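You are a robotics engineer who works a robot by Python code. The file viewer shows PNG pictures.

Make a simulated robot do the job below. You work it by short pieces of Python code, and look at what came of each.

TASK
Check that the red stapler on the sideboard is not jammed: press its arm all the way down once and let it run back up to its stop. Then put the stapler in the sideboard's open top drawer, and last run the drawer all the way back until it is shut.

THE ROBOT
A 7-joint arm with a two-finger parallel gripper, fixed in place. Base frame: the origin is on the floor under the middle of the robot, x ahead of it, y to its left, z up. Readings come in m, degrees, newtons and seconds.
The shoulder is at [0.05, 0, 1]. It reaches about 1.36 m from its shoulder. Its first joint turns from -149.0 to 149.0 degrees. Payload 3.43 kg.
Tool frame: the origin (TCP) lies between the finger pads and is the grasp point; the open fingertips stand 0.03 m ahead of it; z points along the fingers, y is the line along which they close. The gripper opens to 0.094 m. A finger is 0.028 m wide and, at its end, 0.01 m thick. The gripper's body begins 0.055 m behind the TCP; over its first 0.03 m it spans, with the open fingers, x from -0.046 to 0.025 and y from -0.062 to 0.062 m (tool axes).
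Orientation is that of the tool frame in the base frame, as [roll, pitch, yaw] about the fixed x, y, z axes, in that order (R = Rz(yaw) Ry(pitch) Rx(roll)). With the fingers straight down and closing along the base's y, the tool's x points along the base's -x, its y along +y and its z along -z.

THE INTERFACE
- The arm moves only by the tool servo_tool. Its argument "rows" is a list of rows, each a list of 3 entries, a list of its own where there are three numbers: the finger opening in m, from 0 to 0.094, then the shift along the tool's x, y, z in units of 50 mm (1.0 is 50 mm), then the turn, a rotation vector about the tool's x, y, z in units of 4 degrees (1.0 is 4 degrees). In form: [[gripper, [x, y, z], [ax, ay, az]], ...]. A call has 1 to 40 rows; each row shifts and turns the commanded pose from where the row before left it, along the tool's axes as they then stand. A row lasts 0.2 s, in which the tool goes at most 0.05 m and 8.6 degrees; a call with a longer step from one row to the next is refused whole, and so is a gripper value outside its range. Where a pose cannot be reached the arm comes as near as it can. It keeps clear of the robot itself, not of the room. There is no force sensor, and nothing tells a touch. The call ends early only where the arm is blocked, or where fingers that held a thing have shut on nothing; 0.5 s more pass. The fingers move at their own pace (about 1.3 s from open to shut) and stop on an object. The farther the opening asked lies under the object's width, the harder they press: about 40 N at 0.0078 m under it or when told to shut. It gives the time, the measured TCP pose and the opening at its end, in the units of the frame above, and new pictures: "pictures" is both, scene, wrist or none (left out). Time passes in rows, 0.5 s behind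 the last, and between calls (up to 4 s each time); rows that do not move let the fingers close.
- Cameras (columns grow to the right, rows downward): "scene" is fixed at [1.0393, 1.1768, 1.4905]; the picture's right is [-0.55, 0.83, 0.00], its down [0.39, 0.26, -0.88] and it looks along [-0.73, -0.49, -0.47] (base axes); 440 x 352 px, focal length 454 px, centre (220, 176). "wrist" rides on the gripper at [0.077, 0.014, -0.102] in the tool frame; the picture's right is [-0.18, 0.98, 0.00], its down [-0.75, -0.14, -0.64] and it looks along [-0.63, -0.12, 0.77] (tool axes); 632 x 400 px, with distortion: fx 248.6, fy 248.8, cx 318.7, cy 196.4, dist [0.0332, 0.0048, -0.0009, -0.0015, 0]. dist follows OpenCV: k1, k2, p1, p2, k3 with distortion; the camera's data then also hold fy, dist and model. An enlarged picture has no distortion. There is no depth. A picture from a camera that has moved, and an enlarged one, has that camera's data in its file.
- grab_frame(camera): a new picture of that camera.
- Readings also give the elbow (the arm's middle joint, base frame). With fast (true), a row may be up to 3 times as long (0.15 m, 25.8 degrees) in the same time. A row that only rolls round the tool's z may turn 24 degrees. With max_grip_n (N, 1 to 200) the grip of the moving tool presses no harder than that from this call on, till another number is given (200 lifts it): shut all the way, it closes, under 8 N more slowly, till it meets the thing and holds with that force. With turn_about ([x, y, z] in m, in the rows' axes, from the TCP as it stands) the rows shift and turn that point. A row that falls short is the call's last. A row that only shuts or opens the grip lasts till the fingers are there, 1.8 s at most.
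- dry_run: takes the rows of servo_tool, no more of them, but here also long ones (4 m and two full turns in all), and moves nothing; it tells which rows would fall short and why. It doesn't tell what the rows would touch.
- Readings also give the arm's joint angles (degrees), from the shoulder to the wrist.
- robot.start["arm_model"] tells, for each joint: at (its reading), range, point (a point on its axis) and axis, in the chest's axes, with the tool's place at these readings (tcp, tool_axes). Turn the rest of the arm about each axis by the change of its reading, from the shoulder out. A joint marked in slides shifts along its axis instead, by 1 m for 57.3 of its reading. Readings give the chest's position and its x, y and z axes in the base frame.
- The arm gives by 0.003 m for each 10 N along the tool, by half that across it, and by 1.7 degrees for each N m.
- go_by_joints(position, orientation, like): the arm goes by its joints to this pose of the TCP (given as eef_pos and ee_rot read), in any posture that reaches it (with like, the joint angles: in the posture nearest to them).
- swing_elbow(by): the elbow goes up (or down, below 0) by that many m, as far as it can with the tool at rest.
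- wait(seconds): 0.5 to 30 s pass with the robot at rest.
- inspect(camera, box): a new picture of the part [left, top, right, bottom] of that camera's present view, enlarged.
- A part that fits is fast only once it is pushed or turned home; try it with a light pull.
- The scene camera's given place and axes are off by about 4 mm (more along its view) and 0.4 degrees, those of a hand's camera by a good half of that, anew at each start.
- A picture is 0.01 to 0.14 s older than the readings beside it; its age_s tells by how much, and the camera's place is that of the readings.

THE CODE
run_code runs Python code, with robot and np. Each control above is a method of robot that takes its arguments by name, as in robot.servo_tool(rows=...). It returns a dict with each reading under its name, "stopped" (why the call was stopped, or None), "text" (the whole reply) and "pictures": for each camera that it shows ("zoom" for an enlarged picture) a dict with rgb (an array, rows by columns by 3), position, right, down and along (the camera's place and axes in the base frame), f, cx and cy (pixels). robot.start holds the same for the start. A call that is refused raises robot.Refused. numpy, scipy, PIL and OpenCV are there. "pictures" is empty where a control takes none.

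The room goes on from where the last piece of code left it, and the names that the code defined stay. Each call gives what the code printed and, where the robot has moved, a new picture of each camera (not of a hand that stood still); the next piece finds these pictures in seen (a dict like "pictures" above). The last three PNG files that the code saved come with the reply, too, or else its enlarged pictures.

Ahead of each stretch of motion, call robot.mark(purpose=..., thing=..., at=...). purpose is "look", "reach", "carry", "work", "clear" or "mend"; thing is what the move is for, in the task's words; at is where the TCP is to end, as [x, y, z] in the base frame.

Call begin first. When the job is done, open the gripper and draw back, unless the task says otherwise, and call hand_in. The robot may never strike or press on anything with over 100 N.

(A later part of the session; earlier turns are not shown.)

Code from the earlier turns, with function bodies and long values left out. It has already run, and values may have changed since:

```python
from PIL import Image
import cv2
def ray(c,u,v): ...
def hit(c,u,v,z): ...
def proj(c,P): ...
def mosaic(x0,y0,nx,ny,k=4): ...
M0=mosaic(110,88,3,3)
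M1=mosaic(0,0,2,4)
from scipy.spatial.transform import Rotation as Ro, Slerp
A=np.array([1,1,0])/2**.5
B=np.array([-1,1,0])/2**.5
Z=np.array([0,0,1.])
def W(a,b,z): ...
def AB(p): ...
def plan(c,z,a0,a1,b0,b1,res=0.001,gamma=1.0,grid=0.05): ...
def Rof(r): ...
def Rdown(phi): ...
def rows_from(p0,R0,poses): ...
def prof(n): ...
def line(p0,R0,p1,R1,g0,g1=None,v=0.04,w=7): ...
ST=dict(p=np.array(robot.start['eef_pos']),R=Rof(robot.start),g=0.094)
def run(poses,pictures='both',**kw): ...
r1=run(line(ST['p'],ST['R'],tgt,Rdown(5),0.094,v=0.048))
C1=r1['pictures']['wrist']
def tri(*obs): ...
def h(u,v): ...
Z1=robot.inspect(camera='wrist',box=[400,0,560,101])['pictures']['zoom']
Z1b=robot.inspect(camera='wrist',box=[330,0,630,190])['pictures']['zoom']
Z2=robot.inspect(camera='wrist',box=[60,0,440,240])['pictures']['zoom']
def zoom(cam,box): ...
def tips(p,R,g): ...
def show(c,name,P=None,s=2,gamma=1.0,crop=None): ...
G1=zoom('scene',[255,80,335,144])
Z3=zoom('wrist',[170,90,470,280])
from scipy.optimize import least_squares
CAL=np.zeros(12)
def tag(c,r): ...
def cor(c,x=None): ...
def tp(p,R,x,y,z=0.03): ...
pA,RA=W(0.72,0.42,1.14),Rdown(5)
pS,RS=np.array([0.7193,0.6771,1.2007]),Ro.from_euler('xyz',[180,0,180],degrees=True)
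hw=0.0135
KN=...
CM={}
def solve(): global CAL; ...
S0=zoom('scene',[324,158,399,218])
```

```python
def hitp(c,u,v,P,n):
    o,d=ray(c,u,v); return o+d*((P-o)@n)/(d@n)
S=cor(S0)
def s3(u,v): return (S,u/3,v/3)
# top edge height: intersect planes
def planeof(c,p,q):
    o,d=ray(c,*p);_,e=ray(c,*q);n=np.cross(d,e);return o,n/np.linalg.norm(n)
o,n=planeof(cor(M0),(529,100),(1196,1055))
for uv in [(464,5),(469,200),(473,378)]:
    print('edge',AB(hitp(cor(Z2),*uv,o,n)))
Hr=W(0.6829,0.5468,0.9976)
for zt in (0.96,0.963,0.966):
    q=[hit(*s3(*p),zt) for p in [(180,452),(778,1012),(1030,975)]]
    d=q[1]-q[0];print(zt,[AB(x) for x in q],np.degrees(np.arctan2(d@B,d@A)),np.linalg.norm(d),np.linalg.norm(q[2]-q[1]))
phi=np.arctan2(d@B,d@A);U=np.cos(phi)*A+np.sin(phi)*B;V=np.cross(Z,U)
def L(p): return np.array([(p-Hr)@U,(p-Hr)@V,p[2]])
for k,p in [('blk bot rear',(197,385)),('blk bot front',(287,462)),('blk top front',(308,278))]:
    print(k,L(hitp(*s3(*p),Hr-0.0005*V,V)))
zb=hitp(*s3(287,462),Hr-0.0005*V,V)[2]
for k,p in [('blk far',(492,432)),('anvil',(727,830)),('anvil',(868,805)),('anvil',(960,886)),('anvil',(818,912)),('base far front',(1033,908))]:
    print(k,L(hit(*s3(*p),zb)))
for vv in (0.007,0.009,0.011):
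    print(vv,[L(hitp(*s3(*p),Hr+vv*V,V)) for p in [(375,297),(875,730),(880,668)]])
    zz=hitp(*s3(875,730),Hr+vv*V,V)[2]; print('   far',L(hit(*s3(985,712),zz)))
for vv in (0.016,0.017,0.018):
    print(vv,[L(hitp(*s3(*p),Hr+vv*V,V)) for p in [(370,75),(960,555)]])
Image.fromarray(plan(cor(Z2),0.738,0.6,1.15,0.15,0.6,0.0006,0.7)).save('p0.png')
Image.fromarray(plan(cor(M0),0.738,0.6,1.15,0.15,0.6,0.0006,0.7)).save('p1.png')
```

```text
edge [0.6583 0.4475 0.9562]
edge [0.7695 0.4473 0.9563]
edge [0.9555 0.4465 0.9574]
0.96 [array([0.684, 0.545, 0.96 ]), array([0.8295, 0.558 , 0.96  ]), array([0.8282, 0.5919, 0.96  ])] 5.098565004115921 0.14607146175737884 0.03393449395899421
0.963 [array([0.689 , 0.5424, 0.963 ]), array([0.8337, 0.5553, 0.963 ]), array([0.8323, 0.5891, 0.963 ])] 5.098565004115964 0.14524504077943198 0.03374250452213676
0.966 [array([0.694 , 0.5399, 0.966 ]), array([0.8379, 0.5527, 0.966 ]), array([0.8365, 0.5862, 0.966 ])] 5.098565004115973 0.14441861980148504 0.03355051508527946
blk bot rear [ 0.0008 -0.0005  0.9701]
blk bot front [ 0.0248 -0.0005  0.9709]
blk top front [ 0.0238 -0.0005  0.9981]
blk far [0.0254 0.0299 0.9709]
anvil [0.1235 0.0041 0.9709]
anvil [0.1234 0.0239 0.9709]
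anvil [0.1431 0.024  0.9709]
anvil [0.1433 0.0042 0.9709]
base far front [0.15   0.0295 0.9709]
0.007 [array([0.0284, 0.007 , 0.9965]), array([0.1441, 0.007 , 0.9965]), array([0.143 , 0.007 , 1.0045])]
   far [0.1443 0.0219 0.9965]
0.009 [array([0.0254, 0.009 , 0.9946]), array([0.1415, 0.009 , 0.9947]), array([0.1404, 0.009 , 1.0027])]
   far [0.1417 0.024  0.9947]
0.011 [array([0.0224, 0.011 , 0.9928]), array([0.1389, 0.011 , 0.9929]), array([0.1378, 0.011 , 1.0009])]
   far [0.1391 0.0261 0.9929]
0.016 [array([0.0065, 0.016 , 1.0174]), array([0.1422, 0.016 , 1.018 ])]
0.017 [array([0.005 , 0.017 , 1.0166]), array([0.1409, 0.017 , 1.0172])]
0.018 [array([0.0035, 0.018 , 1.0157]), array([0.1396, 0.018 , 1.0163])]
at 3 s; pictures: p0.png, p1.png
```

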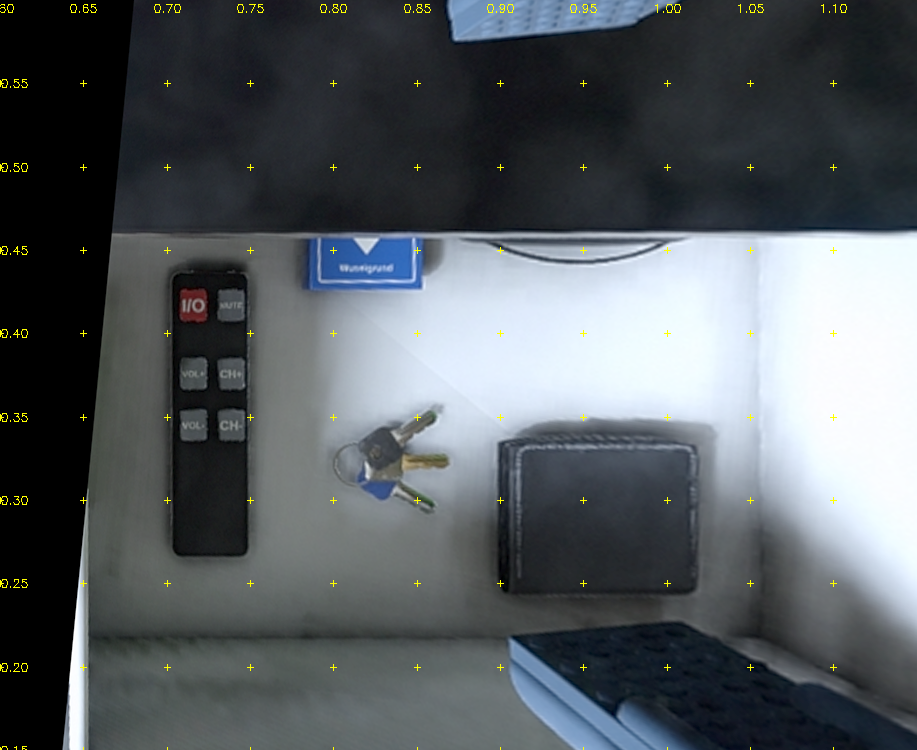

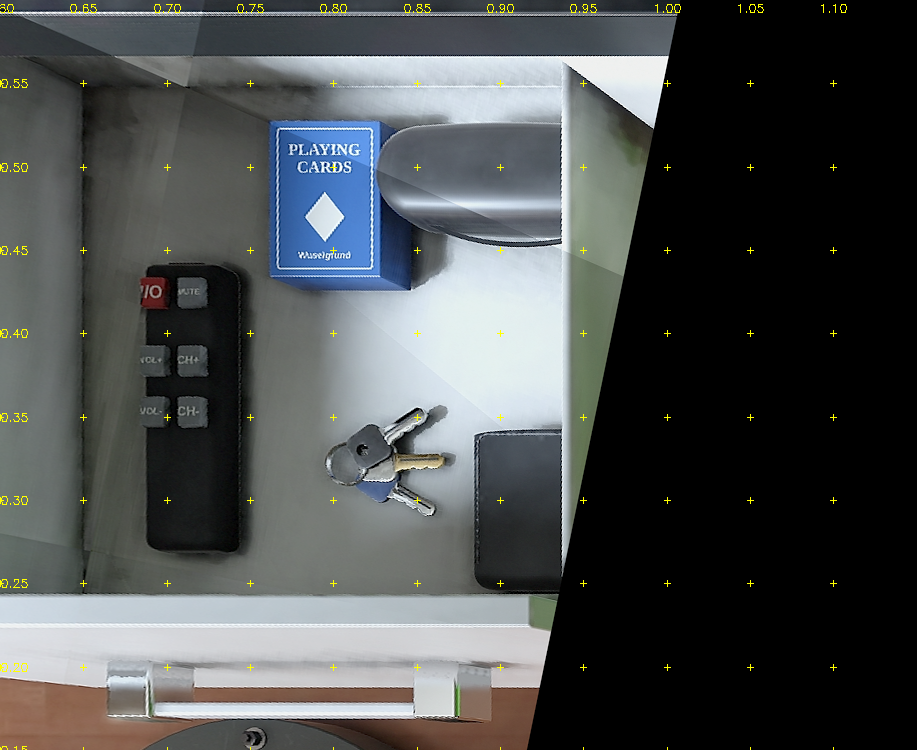

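```python
M3=mosaic(40,0,3,2)
def SP(u,v,z): p=Hr+u*U+v*V; p[2]=z; return p
Rs=Rdown(np.degrees(phi))
tgt=SP(0.130,0.0147,1.066)
robot.mark(purpose='reach',thing="red stapler's arm",at=[float(x) for x in tgt])
r2=run(line(ST['p'],ST['R'],tgt,Rs,0.0,0.0,v=0.035),max_grip_n=30)
C2=tag(r2['pictures']['wrist'],r2)
S1=zoom('scene',[324,140,419,216]); show(S1,'a.png',s=2,gamma=0.6)
show(cor(S1),'a.png',tips(r2['eef_pos'],Rof(r2),0.0),s=2,gamma=0.6)
Z4=tag(zoom('wrist',[160,0,480,202]),r2)
show(cor(Z4),'b.png',np.array([SP(u,0.0147+dv,1.014) for u in (0.06,0.08,0.1,0.12,0.145) for dv in (-0.0135,0,0.0135)]),gamma=0.7)
show(M3,'c.png',s=1)
```

```text
rows 8 stopped None t 5.2 ab [0.8088 0.5735 1.0643] cmd [0.8111 0.573  1.066 ] rot err [0.1998 0.2002 0.0982] w 0.0245 [-83.2, 105.0, 13.6, 16.2, 0.0, -105.3, 33.1]
at 6 s; pictures: scene, wrist, a.png, b.png, c.png
```

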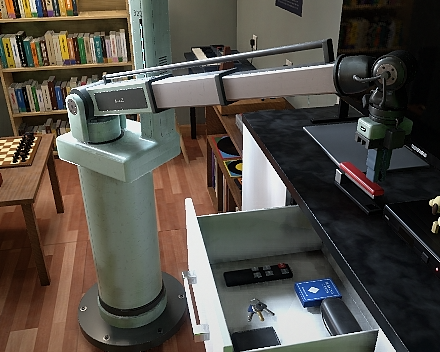

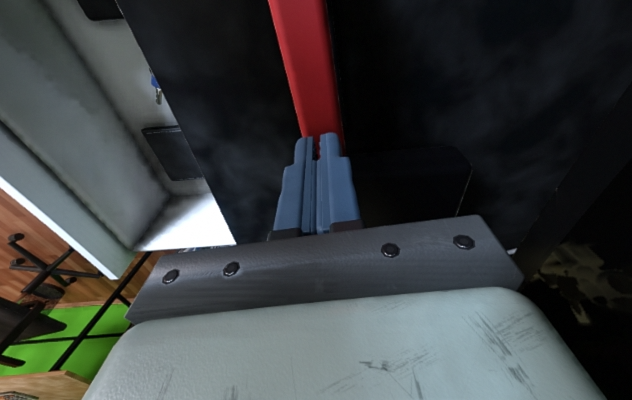

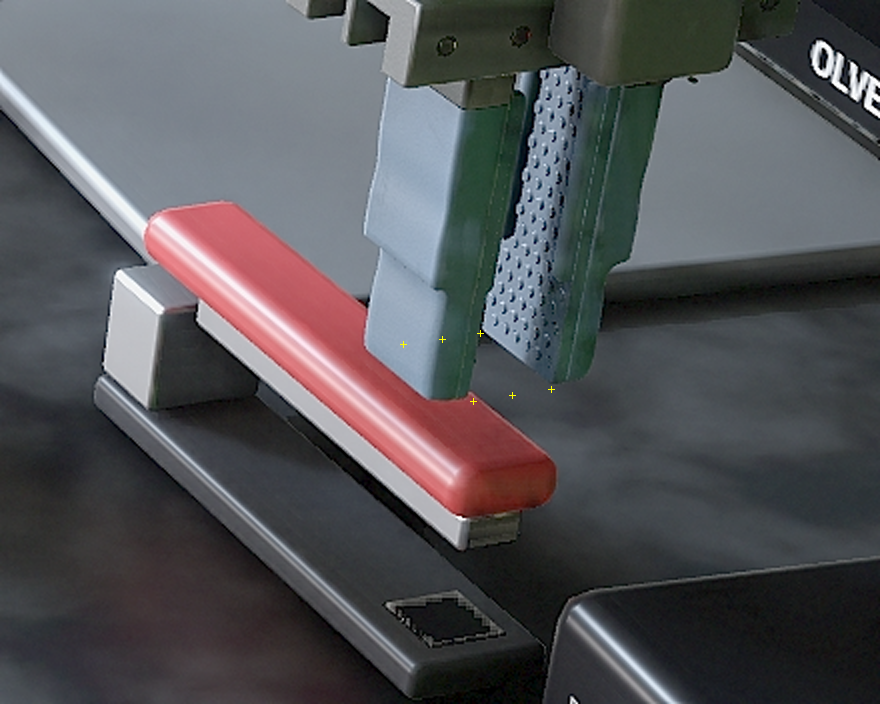

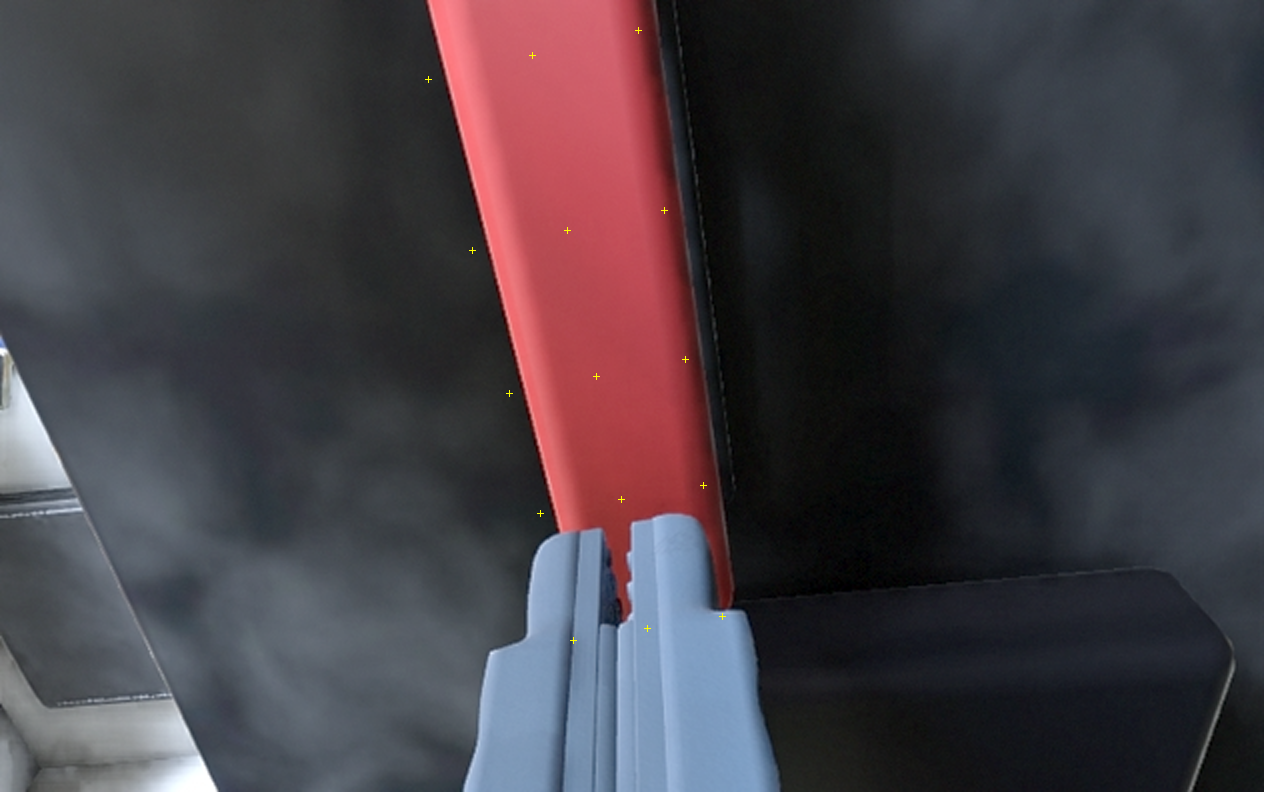

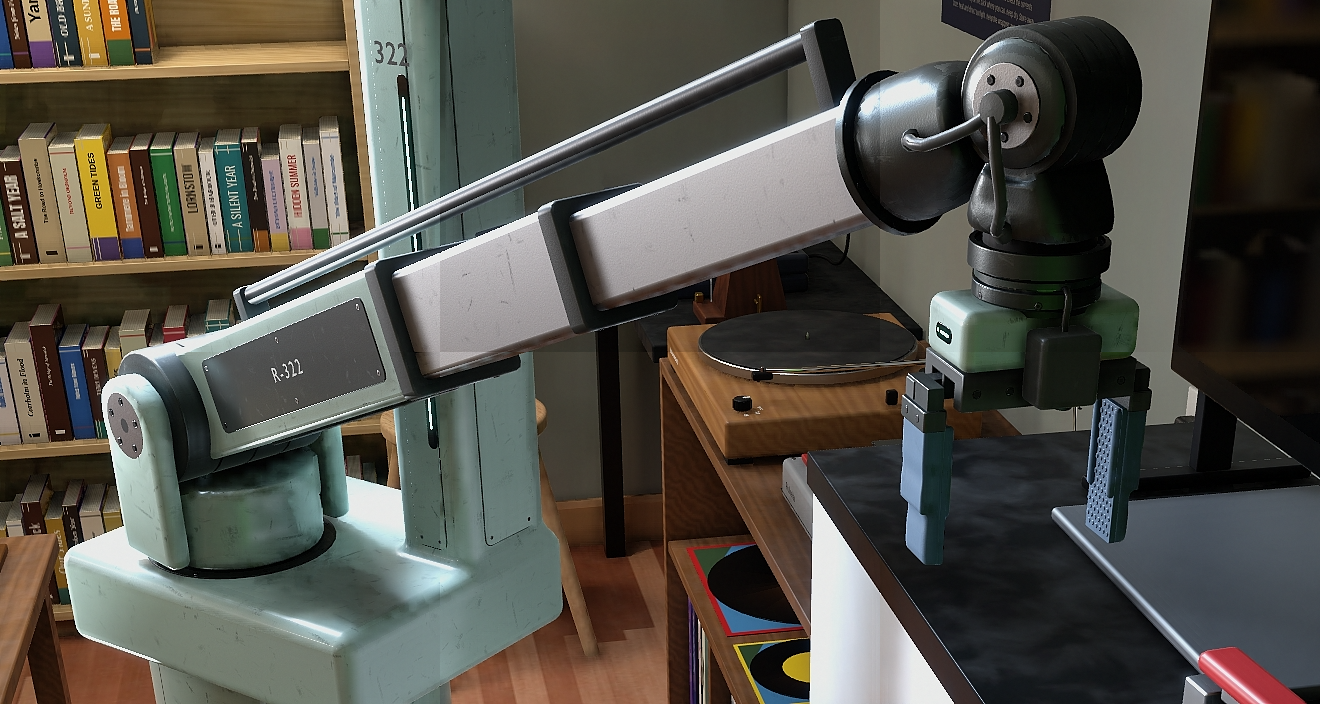

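```python
g=robot.grab_frame(camera='wrist'); print(g['text'])
VC=0.0168
p1=SP(0.131,VC,1.052); p2=SP(0.131,VC,1.021)
robot.mark(purpose='work',thing="red stapler's arm",at=[float(x) for x in p2])
ps=line(ST['p'],Rs,p1,Rs,0.0,v=0.008)+[(p1+(p2-p1)*t,Rs,0.0) for t in np.linspace(0,1,8)[1:]]
r3=run(ps)
S2=zoom('scene',[324,158,399,218]); show(cor(S2),'a.png',tips(r3['eef_pos'],Rof(r3),0.0),s=3,gamma=0.6)
```

```text
taken
rows 9 stopped None t 8.1 ab [0.8135 0.5748 1.0314] cmd [0.8119 0.5752 1.021 ] rot err [-0.0002  0.2     0.0986] w 0.0001 [-83.1, 103.1, 13.5, 16.1, 0.1, -103.1, 33.2]
at 8 s; pictures: scene, wrist, a.png
```

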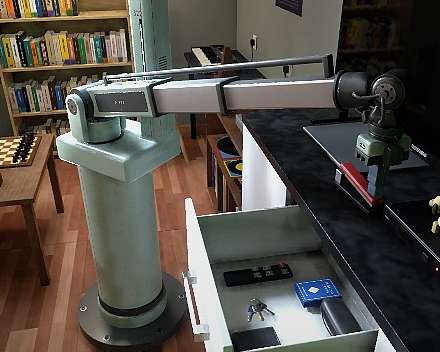

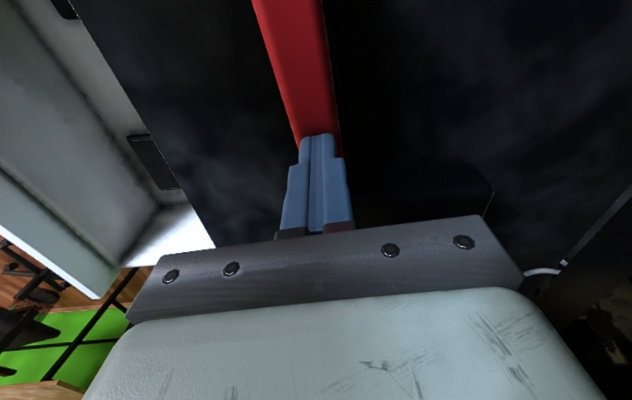

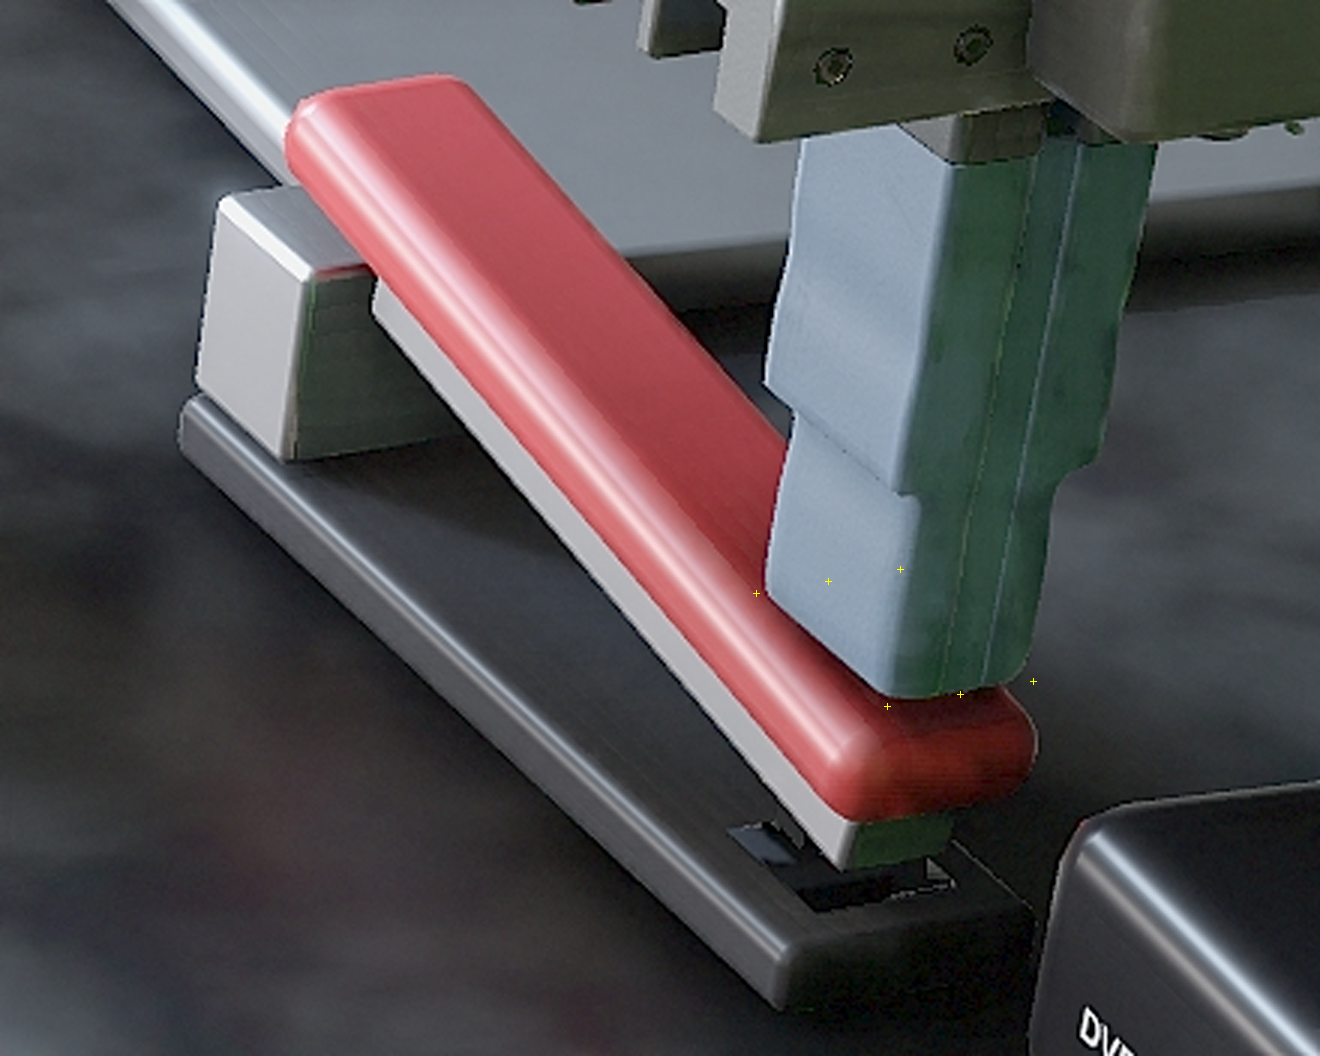

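```python
print(L(hitp(*s3(875,730),Hr+0.009*V,V)),L(hitp(*s3(842,871),Hr+0.009*V,V)))
S2b=zoom('scene',[324,158,399,218])
p3=SP(0.131,VC,1.015)
robot.mark(purpose='work',thing="red stapler's arm",at=[float(x) for x in p3])
r4=run([(p2+(p3-p2)*t,Rs,0.0) for t in (0.5,1)],pictures=None)
S3=zoom('scene',[324,158,399,218])
def strip(cs,name,box=(230,190,360,345),s=3):
    x0,y0,x1,y1=box
    im=np.hstack([c['rgb'][y0:y1,x0:x1] for c in cs]); im=(255*(im/255.)**0.55).astype(np.uint8)
    Image.fromarray(cv2.resize(im,None,fx=s,fy=s,interpolation=cv2.INTER_CUBIC)).save(name)
def redlow(c):
    im=c['rgb'].astype(int); m=(im[...,0]>1.8*im[...,1]+8)&(im[...,0]>1.8*im[...,2]+8); m[:, :250]=0; m[:,360:]=0
    ys=np.where(m.sum(1)>=5)[0]; return ys.max()
print([redlow(c) for c in (S0,S2,S2b,S3)])
strip([S2,S2b,S3],'a.png')
```

```text
[0.1415 0.009  0.9947] [0.1401 0.009  0.9739]
rows 2 stopped None t 8.8 ab [0.813  0.5757 1.0261] cmd [0.8119 0.5752 1.015 ] rot err [-0.0002  0.2     0.0986] w 0.0001 [-83.1, 102.9, 13.5, 16.0, 0.2, -102.9, 33.2]
[np.int64(220), np.int64(273), np.int64(273), np.int64(300)]
at 9 s; pictures: scene, wrist, a.png
```

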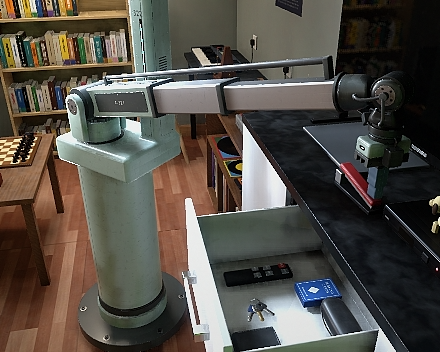

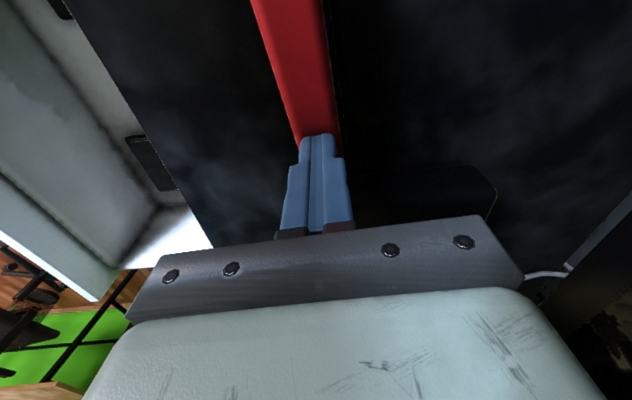

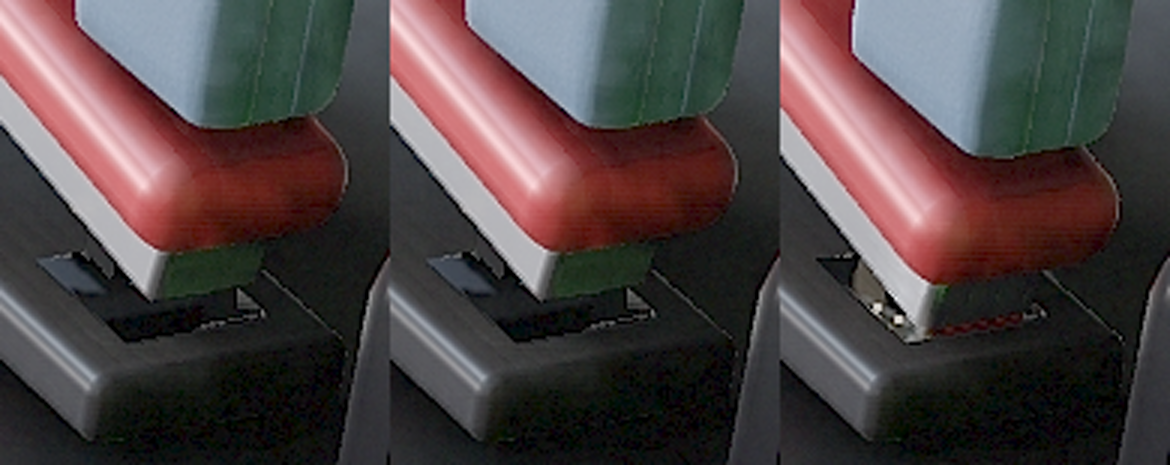

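```python
p4=SP(0.131,VC,1.011)
robot.mark(purpose='work',thing="red stapler's arm",at=[float(x) for x in p4])
r5=run([(p3+(p4-p3)*t,Rs,0.0) for t in (0.5,1)],pictures=None)
S4=zoom('scene',[324,158,399,218])
strip([S2,S3,S4],'a.png')
def shift(c1,c2,box):
    x0,y0,x1,y1=box
    t=c1['rgb'][y0:y1,x0:x1]; m=cv2.matchTemplate(cv2.resize(c2['rgb'],None,fx=4,fy=4),cv2.resize(t,None,fx=4,fy=4),cv2.TM_CCOEFF_NORMED)
    _,v,_,l=cv2.minMaxLoc(m); return l[0]/4-x0,l[1]/4-y0,round(v,3)
print(shift(S2,S3,(255,225,345,275)),shift(S3,S4,(255,236,345,286)))
```

```text
rows 2 stopped None t 9.2 ab [0.8129 0.5756 1.026 ] cmd [0.8119 0.5752 1.011 ] rot err [-0.1001  0.0999  0.0987] w 0.0001 [-83.1, 102.8, 13.5, 16.0, 0.1, -102.8, 33.2]
(-2.25, 10.5, 0.989) (0.0, 0.25, 0.999)
at 9 s; pictures: scene, wrist, a.png
```

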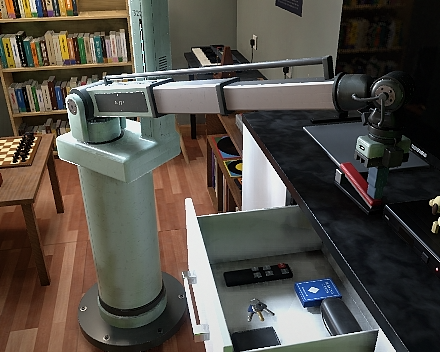

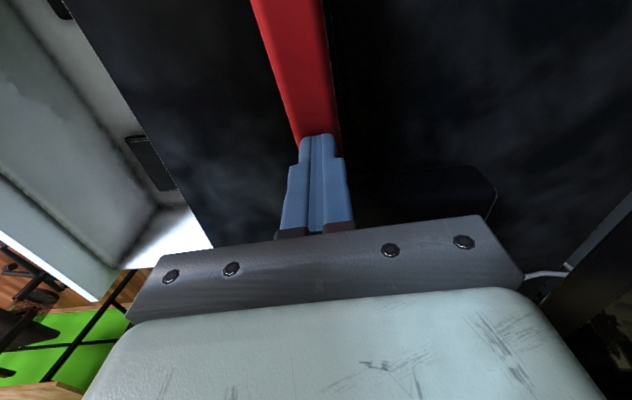

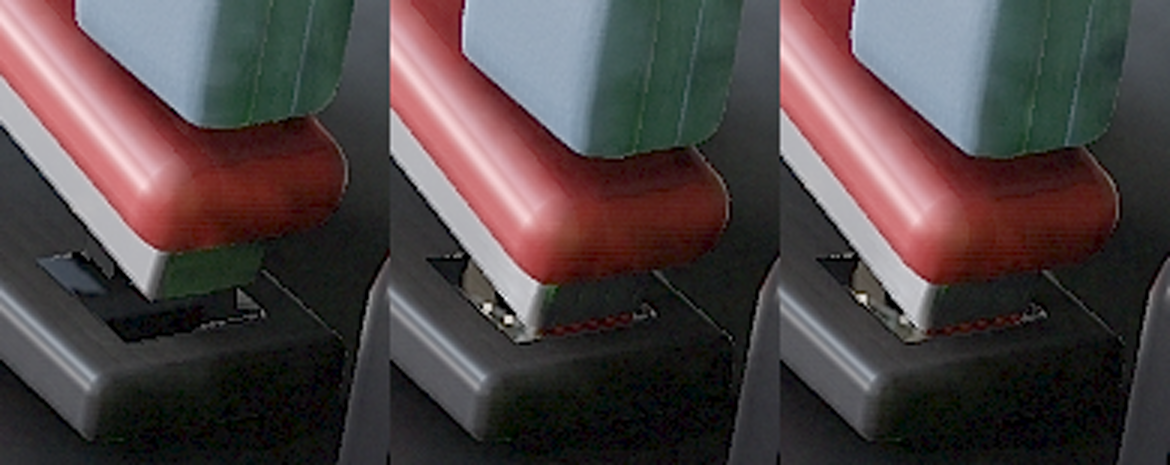

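```python
UG=0.068
tgt=SP(UG,VC,1.062)
robot.mark(purpose='clear',thing="red stapler's arm",at=[float(x) for x in tgt])
ps=[(SP(0.131,VC,z),Rs,0.0) for z in (1.019,1.029,1.039,1.049,1.057)]
ps+=[(SP(u,VC,z),Rs,0.052) for u,z in [(0.126,1.062),(0.113,1.065),(0.096,1.066),(0.079,1.065),(UG,1.062)]]
r6=run(ps)
S5=zoom('scene',[324,158,399,218])
print('arm vs start',shift(S0,S5,(275,195,355,245)),'base',shift(S0,S5,(230,265,345,340)))
strip([S0,S5],'a.png',box=(40,0,380,352),s=2)
# drawer front and arm sizes
Mc=cor(M0)
for p in [(324,442),(489,1030)]: print('front inner top',AB(hitp(Mc,*p,W(0,0.2143,0),B)))
o,n=planeof(Mc,(324,442),(489,1030))
for uv in [(75,0),(218,303)]: print('inner top tri',AB(hitp(cor(Z2),*uv,o,n)))
o,n=planeof(Mc,(303,443),(456,1033))
for uv in [(57,0),(210,316)]: print('outer top tri',AB(hitp(cor(Z2),*uv,o,n)))
sh=np.array([0.05,0,1.0]); wc=W(0.72,0.42,1.34); ax=(wc-sh)/np.linalg.norm(wc-sh); sd=np.cross(ax,Z); sd/=np.linalg.norm(sd); up=np.cross(sd,ax)
print('len',np.linalg.norm(wc-sh))
for nm,pp in [('tube3',[(835,110),(866,225)]),('collar2',[(541,207),(575,333)]),('tube2',[(540,215),(570,327)]),('collar1',[(366,265),(402,396)]),('ring',[(880,70),(915,234)]),('wrist',[(1045,17),(1141,85),(1030,180)])]:
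    for off in (0,0.03,0.04):
        print(nm,off,[np.round([(q-wc)@ax,(q-sh)@ax,(q-wc)@up],3) for q in [hitp(cor(M3),*p,wc+off*sd,sd) for p in pp]])
```

```text
rows 10 stopped None t 11.6 ab [0.7476 0.5688 1.0637] cmd [0.7491 0.5696 1.062 ] rot err [ 0.1001 -0.0999  0.0987] w 0.0523 [-85.4, 105.8, 12.2, 14.7, -0.1, -105.7, 35.3]
arm vs start (-0.5, -0.25, 0.987) base (-0.5, 0.0, 0.951)
front inner top [0.5478 0.2143 0.8793]
front inner top [1.0415 0.2143 0.8812]
inner top tri [0.6354 0.2082 0.9102]
inner top tri [0.8677 0.2064 0.92  ]
outer top tri [0.6343 0.1955 0.9082]
outer top tri [0.8812 0.1932 0.9218]
len 0.8897678329566671
tube3 0 [array([-0.135,  0.755,  0.031]), array([-0.134,  0.755, -0.03 ])]
tube3 0.03 [array([-0.108,  0.782,  0.027]), array([-0.107,  0.783, -0.032])]
tube3 0.04 [array([-0.099,  0.791,  0.026]), array([-0.098,  0.792, -0.032])]
collar2 0 [array([-0.398,  0.492,  0.043]), array([-0.401,  0.489, -0.038])]
collar2 0.03 [array([-0.36 ,  0.53 ,  0.039]), array([-0.363,  0.527, -0.039])]
collar2 0.04 [array([-0.347,  0.543,  0.037]), array([-0.35 ,  0.539, -0.039])]
tube2 0 [array([-0.401,  0.489,  0.039]), array([-0.404,  0.485, -0.033])]
tube2 0.03 [array([-0.363,  0.527,  0.035]), array([-0.366,  0.524, -0.035])]
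tube2 0.04 [array([-0.35 ,  0.539,  0.033]), array([-0.353,  0.536, -0.035])]
collar1 0 [array([-0.613,  0.277,  0.053]), array([-0.62 ,  0.27 , -0.043])]
collar1 0.03 [array([-0.566,  0.323,  0.048]), array([-0.573,  0.317, -0.044])]
collar1 0.04 [array([-0.551,  0.339,  0.047]), array([-0.557,  0.332, -0.044])]
ring 0 [array([-0.098,  0.791,  0.041]), array([-0.103,  0.787, -0.043])]
ring 0.03 [array([-0.073,  0.817,  0.037]), array([-0.077,  0.813, -0.043])]
ring 0.04 [array([-0.064,  0.826,  0.035]), array([-0.068,  0.822, -0.044])]
wrist 0 [array([0.007, 0.896, 0.034]), array([ 0.049,  0.939, -0.009]), array([-0.024,  0.866, -0.034])]
wrist 0.03 [array([0.028, 0.918, 0.03 ]), array([ 0.069,  0.958, -0.011]), array([-0.001,  0.889, -0.035])]
wrist 0.04 [array([0.035, 0.925, 0.029]), array([ 0.075,  0.965, -0.012]), array([ 0.007,  0.897, -0.036])]
at 12 s; pictures: scene, wrist, a.png
```

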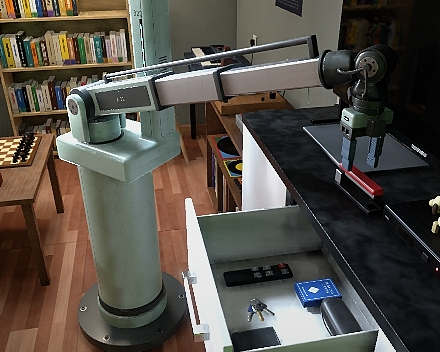

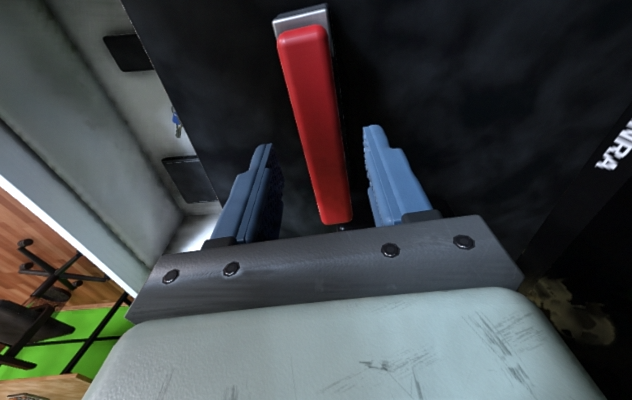

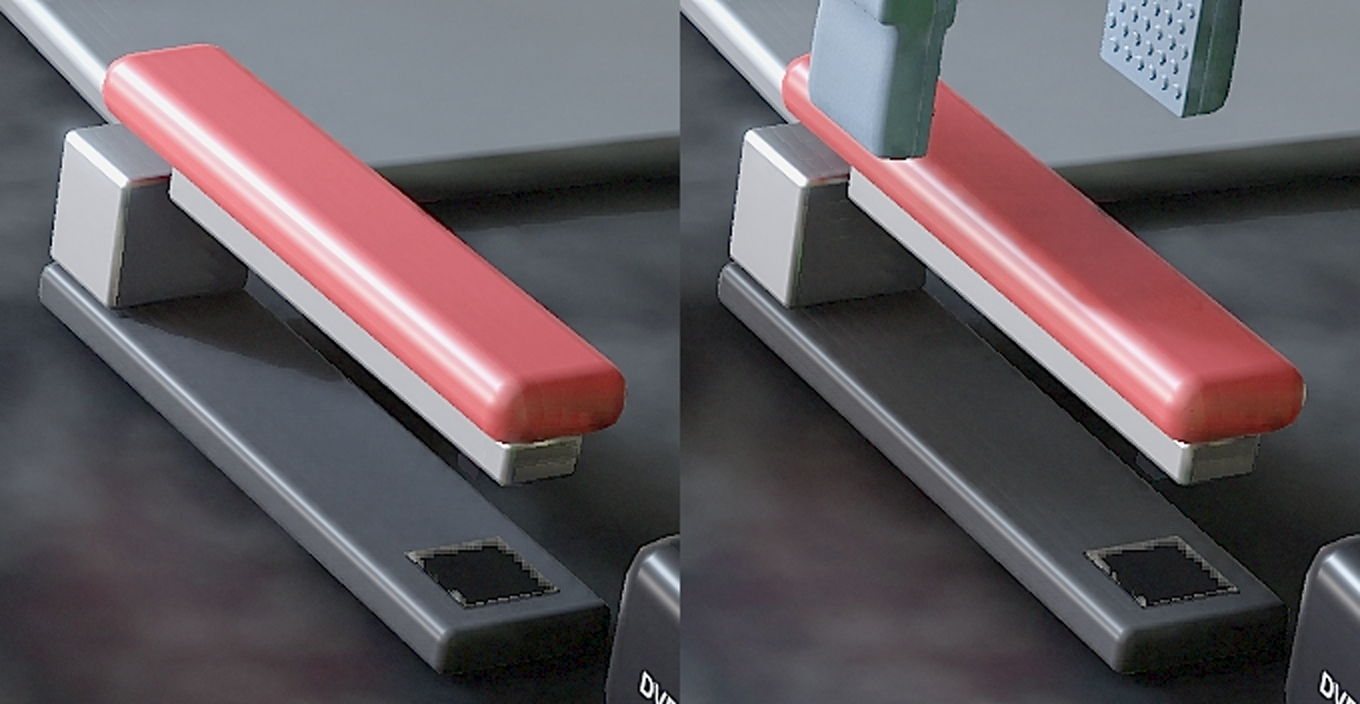

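```python
Z5=tag(zoom('wrist',[0,90,280,290]),r6)
show(Z5,'b.png',s=2,gamma=0.8)
print('card bottom',AB(hitp(Mc,776,880,W(0.8443,0,0),A)),AB(hitp(Mc,776,880,W(0,0.4267,0),B)))
pg=SP(UG,VC,1.020)
robot.mark(purpose='reach',thing='red stapler',at=[float(x) for x in pg])
ps=line(ST['p'],Rs,pg,Rs,0.052,v=0.017)+[(pg,Rs,0.0)]
r7=run(ps,max_grip_n=35)
S6=zoom('scene',[324,150,399,218]); show(S6,'a.png',s=2,gamma=0.6)
show(Z2,'c.png',s=2)
```

```text
card bottom [0.8443 0.4276 0.7355] [0.8463 0.4267 0.7376]
rows 5 stopped None t 13.9 ab [0.7471 0.5698 1.0209] cmd [0.7491 0.5696 1.02  ] rot err [0.     0.     0.0986] w 0.0316 [-85.4, 103.3, 11.9, 14.4, 0.0, -103.3, 35.4]
at 14 s; pictures: scene, wrist, b.png, a.png, c.png
```

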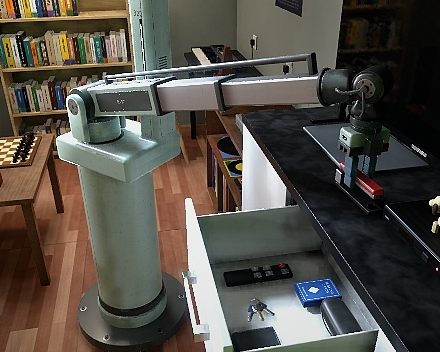

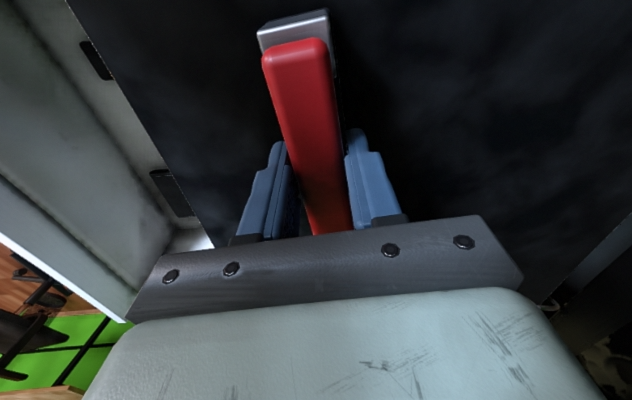

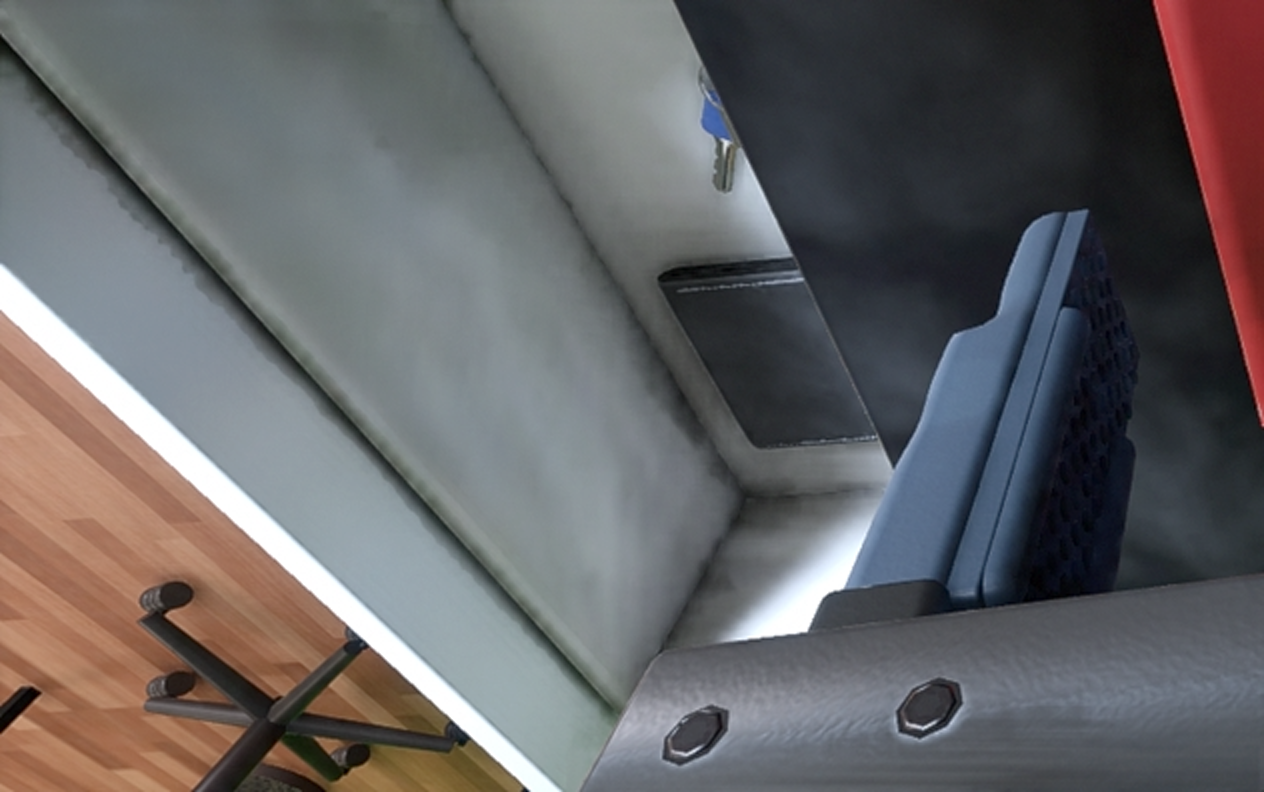

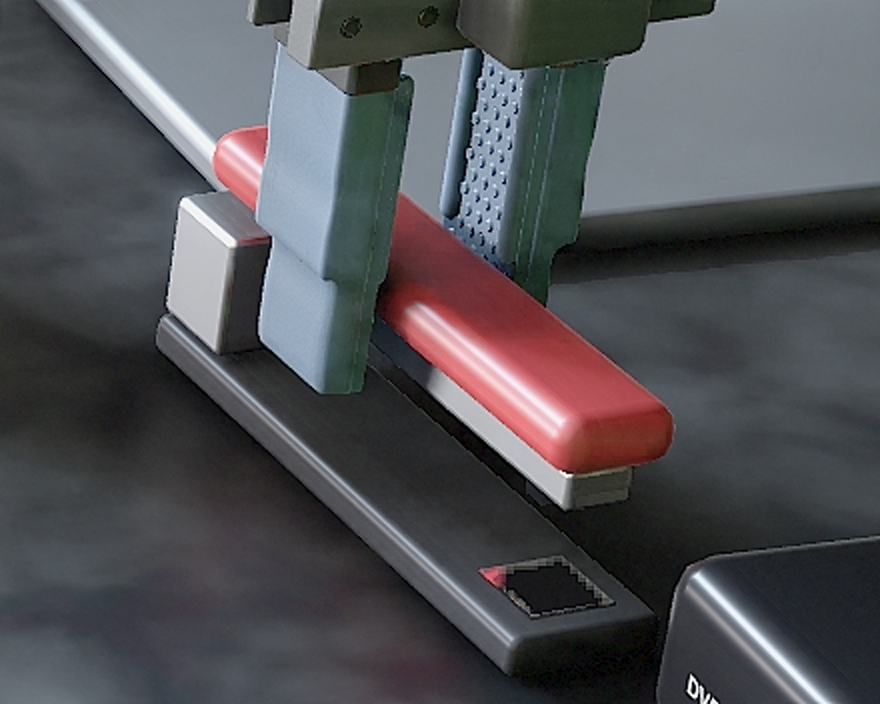

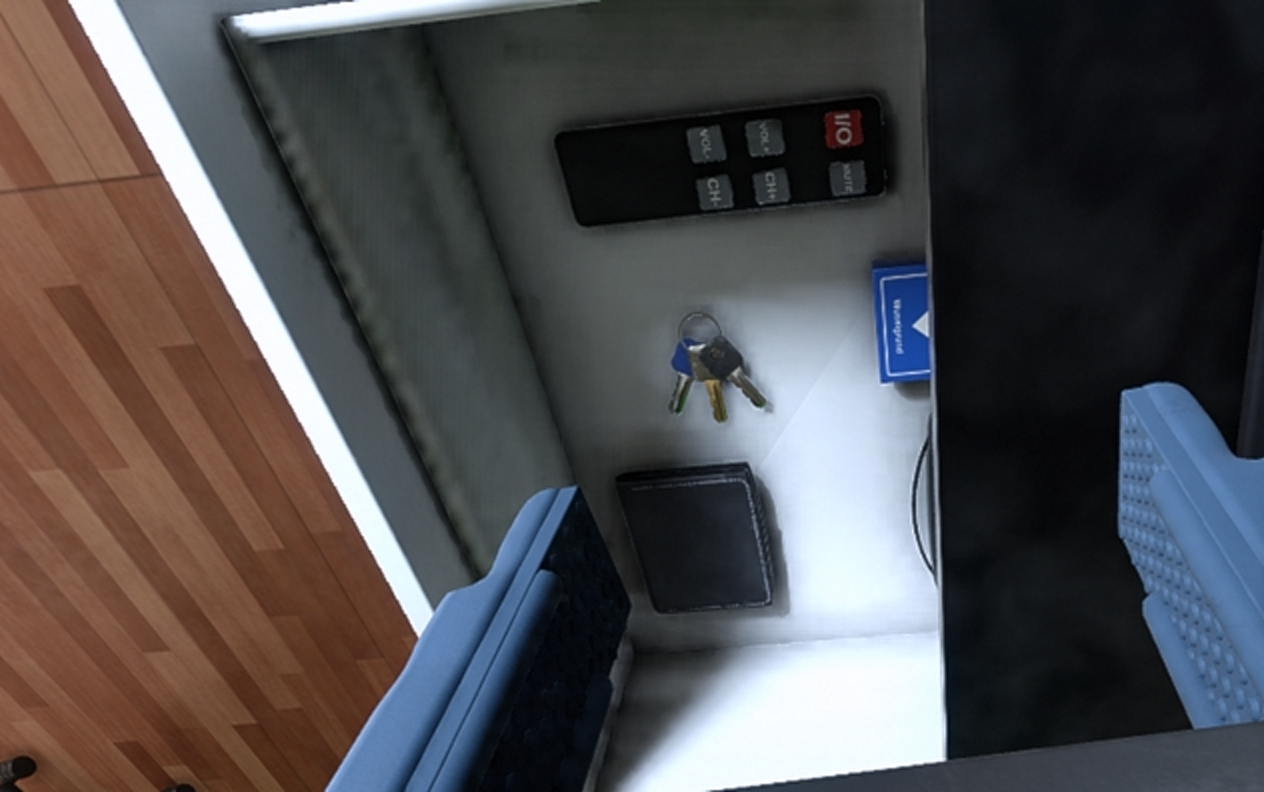

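```python
o,n=planeof(Mc,(324,442),(489,1030))
for uv in [(0,265/2),(575/2,785/2)]: print('inner top tri',AB(hitp(cor(Z5),*uv,o,n)))
for uv in [(107/2,0),(434/2,610/2)]: print('inner top tri',AB(hitp(cor(Z2),*uv,o,n)))
o,n=planeof(Mc,(303,443),(456,1033))
for uv in [(0,312/2),(553/2,790/2)]: print('outer top tri',AB(hitp(cor(Z5),*uv,o,n)))
for uv in [(69/2,0),(417/2,635/2)]: print('outer top tri',AB(hitp(cor(Z2),*uv,o,n)))
from scipy.interpolate import BSpline
def curve(ctrl,R0,R1,g0,g1=None,v=0.035,w=7,rs=(0,1),gs=(0,1)):
    if g1 is None: g1=g0
    ctrl=np.array(ctrl);k=2;m=len(ctrl)
    t=np.r_[[0]*k,np.linspace(0,1,m-k+1),[1]*k]; P=BSpline(t,ctrl,k)(np.linspace(0,1,400))
    S_=np.r_[0,np.cumsum(np.linalg.norm(np.diff(P,axis=0),axis=1))];Lg=S_[-1]
    rv=(R0.inv()*R1).as_rotvec();ang=np.degrees(np.linalg.norm(rv))/(rs[1]-rs[0]);n=1
    while True:
        s=prof(n); mm=np.diff(np.r_[0,s]).max()
        if mm*Lg<=v and mm*ang<=w: break
        n+=1
    f=lambda x,r: float(np.clip((x-r[0])/(r[1]-r[0]),0,1))
    return [(np.array([np.interp(x*Lg,S_,P[:,i]) for i in range(3)]),R0*Ro.from_rotvec(rv*f(x,rs)),g0+(g1-g0)*f(x,gs)) for x in s]
R0d=Rdown(0)
pl=W(0.948,0.372,0.799)
ps=[(pg,Rs,0.0)]*2+curve([pg,pg+0.05*Z,W(0.80,0.49,1.07),W(0.948,0.372,1.07),W(0.948,0.372,0.96)],Rs,R0d,0.0,rs=(0.15,0.8))
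for p,_,_ in ps: print(AB(p))
print(robot.dry_run(rows=rows_from(ST['p'],ST['R'],ps+[(pl,R0d,0.0)]))['text'])
robot.mark(purpose='carry',thing='red stapler',at=[float(x) for x in pl])
r8=run(ps)
Z6=tag(zoom('wrist',[100,0,500,253]),r8)
fp=np.array([W(0.948+u,0.372+v,0.737) for u in (-0.07,0,0.08) for v in (-0.017,0.017)])
show(cor(Z6),'b.png',fp)
M4=mosaic(220,88,2,3); show(cor(M4),'a.png',fp,s=1,gamma=0.8)
```

```text
inner top tri [0.7787 0.2054 0.9243]
inner top tri [1.065  0.2067 0.9191]
inner top tri [0.6344 0.2052 0.925 ]
inner top tri [0.8684 0.2059 0.9221]
outer top tri [0.7927 0.1925 0.9253]
outer top tri [1.0685 0.1937 0.919 ]
outer top tri [0.6333 0.1928 0.9236]
outer top tri [0.881  0.1927 0.9242]
[0.7491 0.5696 1.02  ]
[0.7491 0.5696 1.02  ]
[0.7496 0.5689 1.032 ]
[0.7547 0.561  1.0557]
[0.771  0.5353 1.0697]
[0.7913 0.5075 1.07  ]
[0.8149 0.4824 1.07  ]
[0.8403 0.4591 1.07  ]
[0.8666 0.4369 1.07  ]
[0.8934 0.4155 1.0678]
[0.9183 0.3957 1.0552]
[0.9363 0.3813 1.03  ]
[0.9454 0.3741 0.9977]
[0.9478 0.3722 0.9721]
[0.948 0.372 0.96 ]
every row is in reach
rows 15 stopped None t 17.3 ab [0.9461 0.3721 0.9599] cmd [0.948 0.372 0.96 ] rot err [ 0.1 -0.  -0. ] w 0.0315 [-69.1, 99.1, 13.6, 15.8, 0.0, -99.2, 24.1]
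at 17 s; pictures: scene, wrist, b.png, a.png
```

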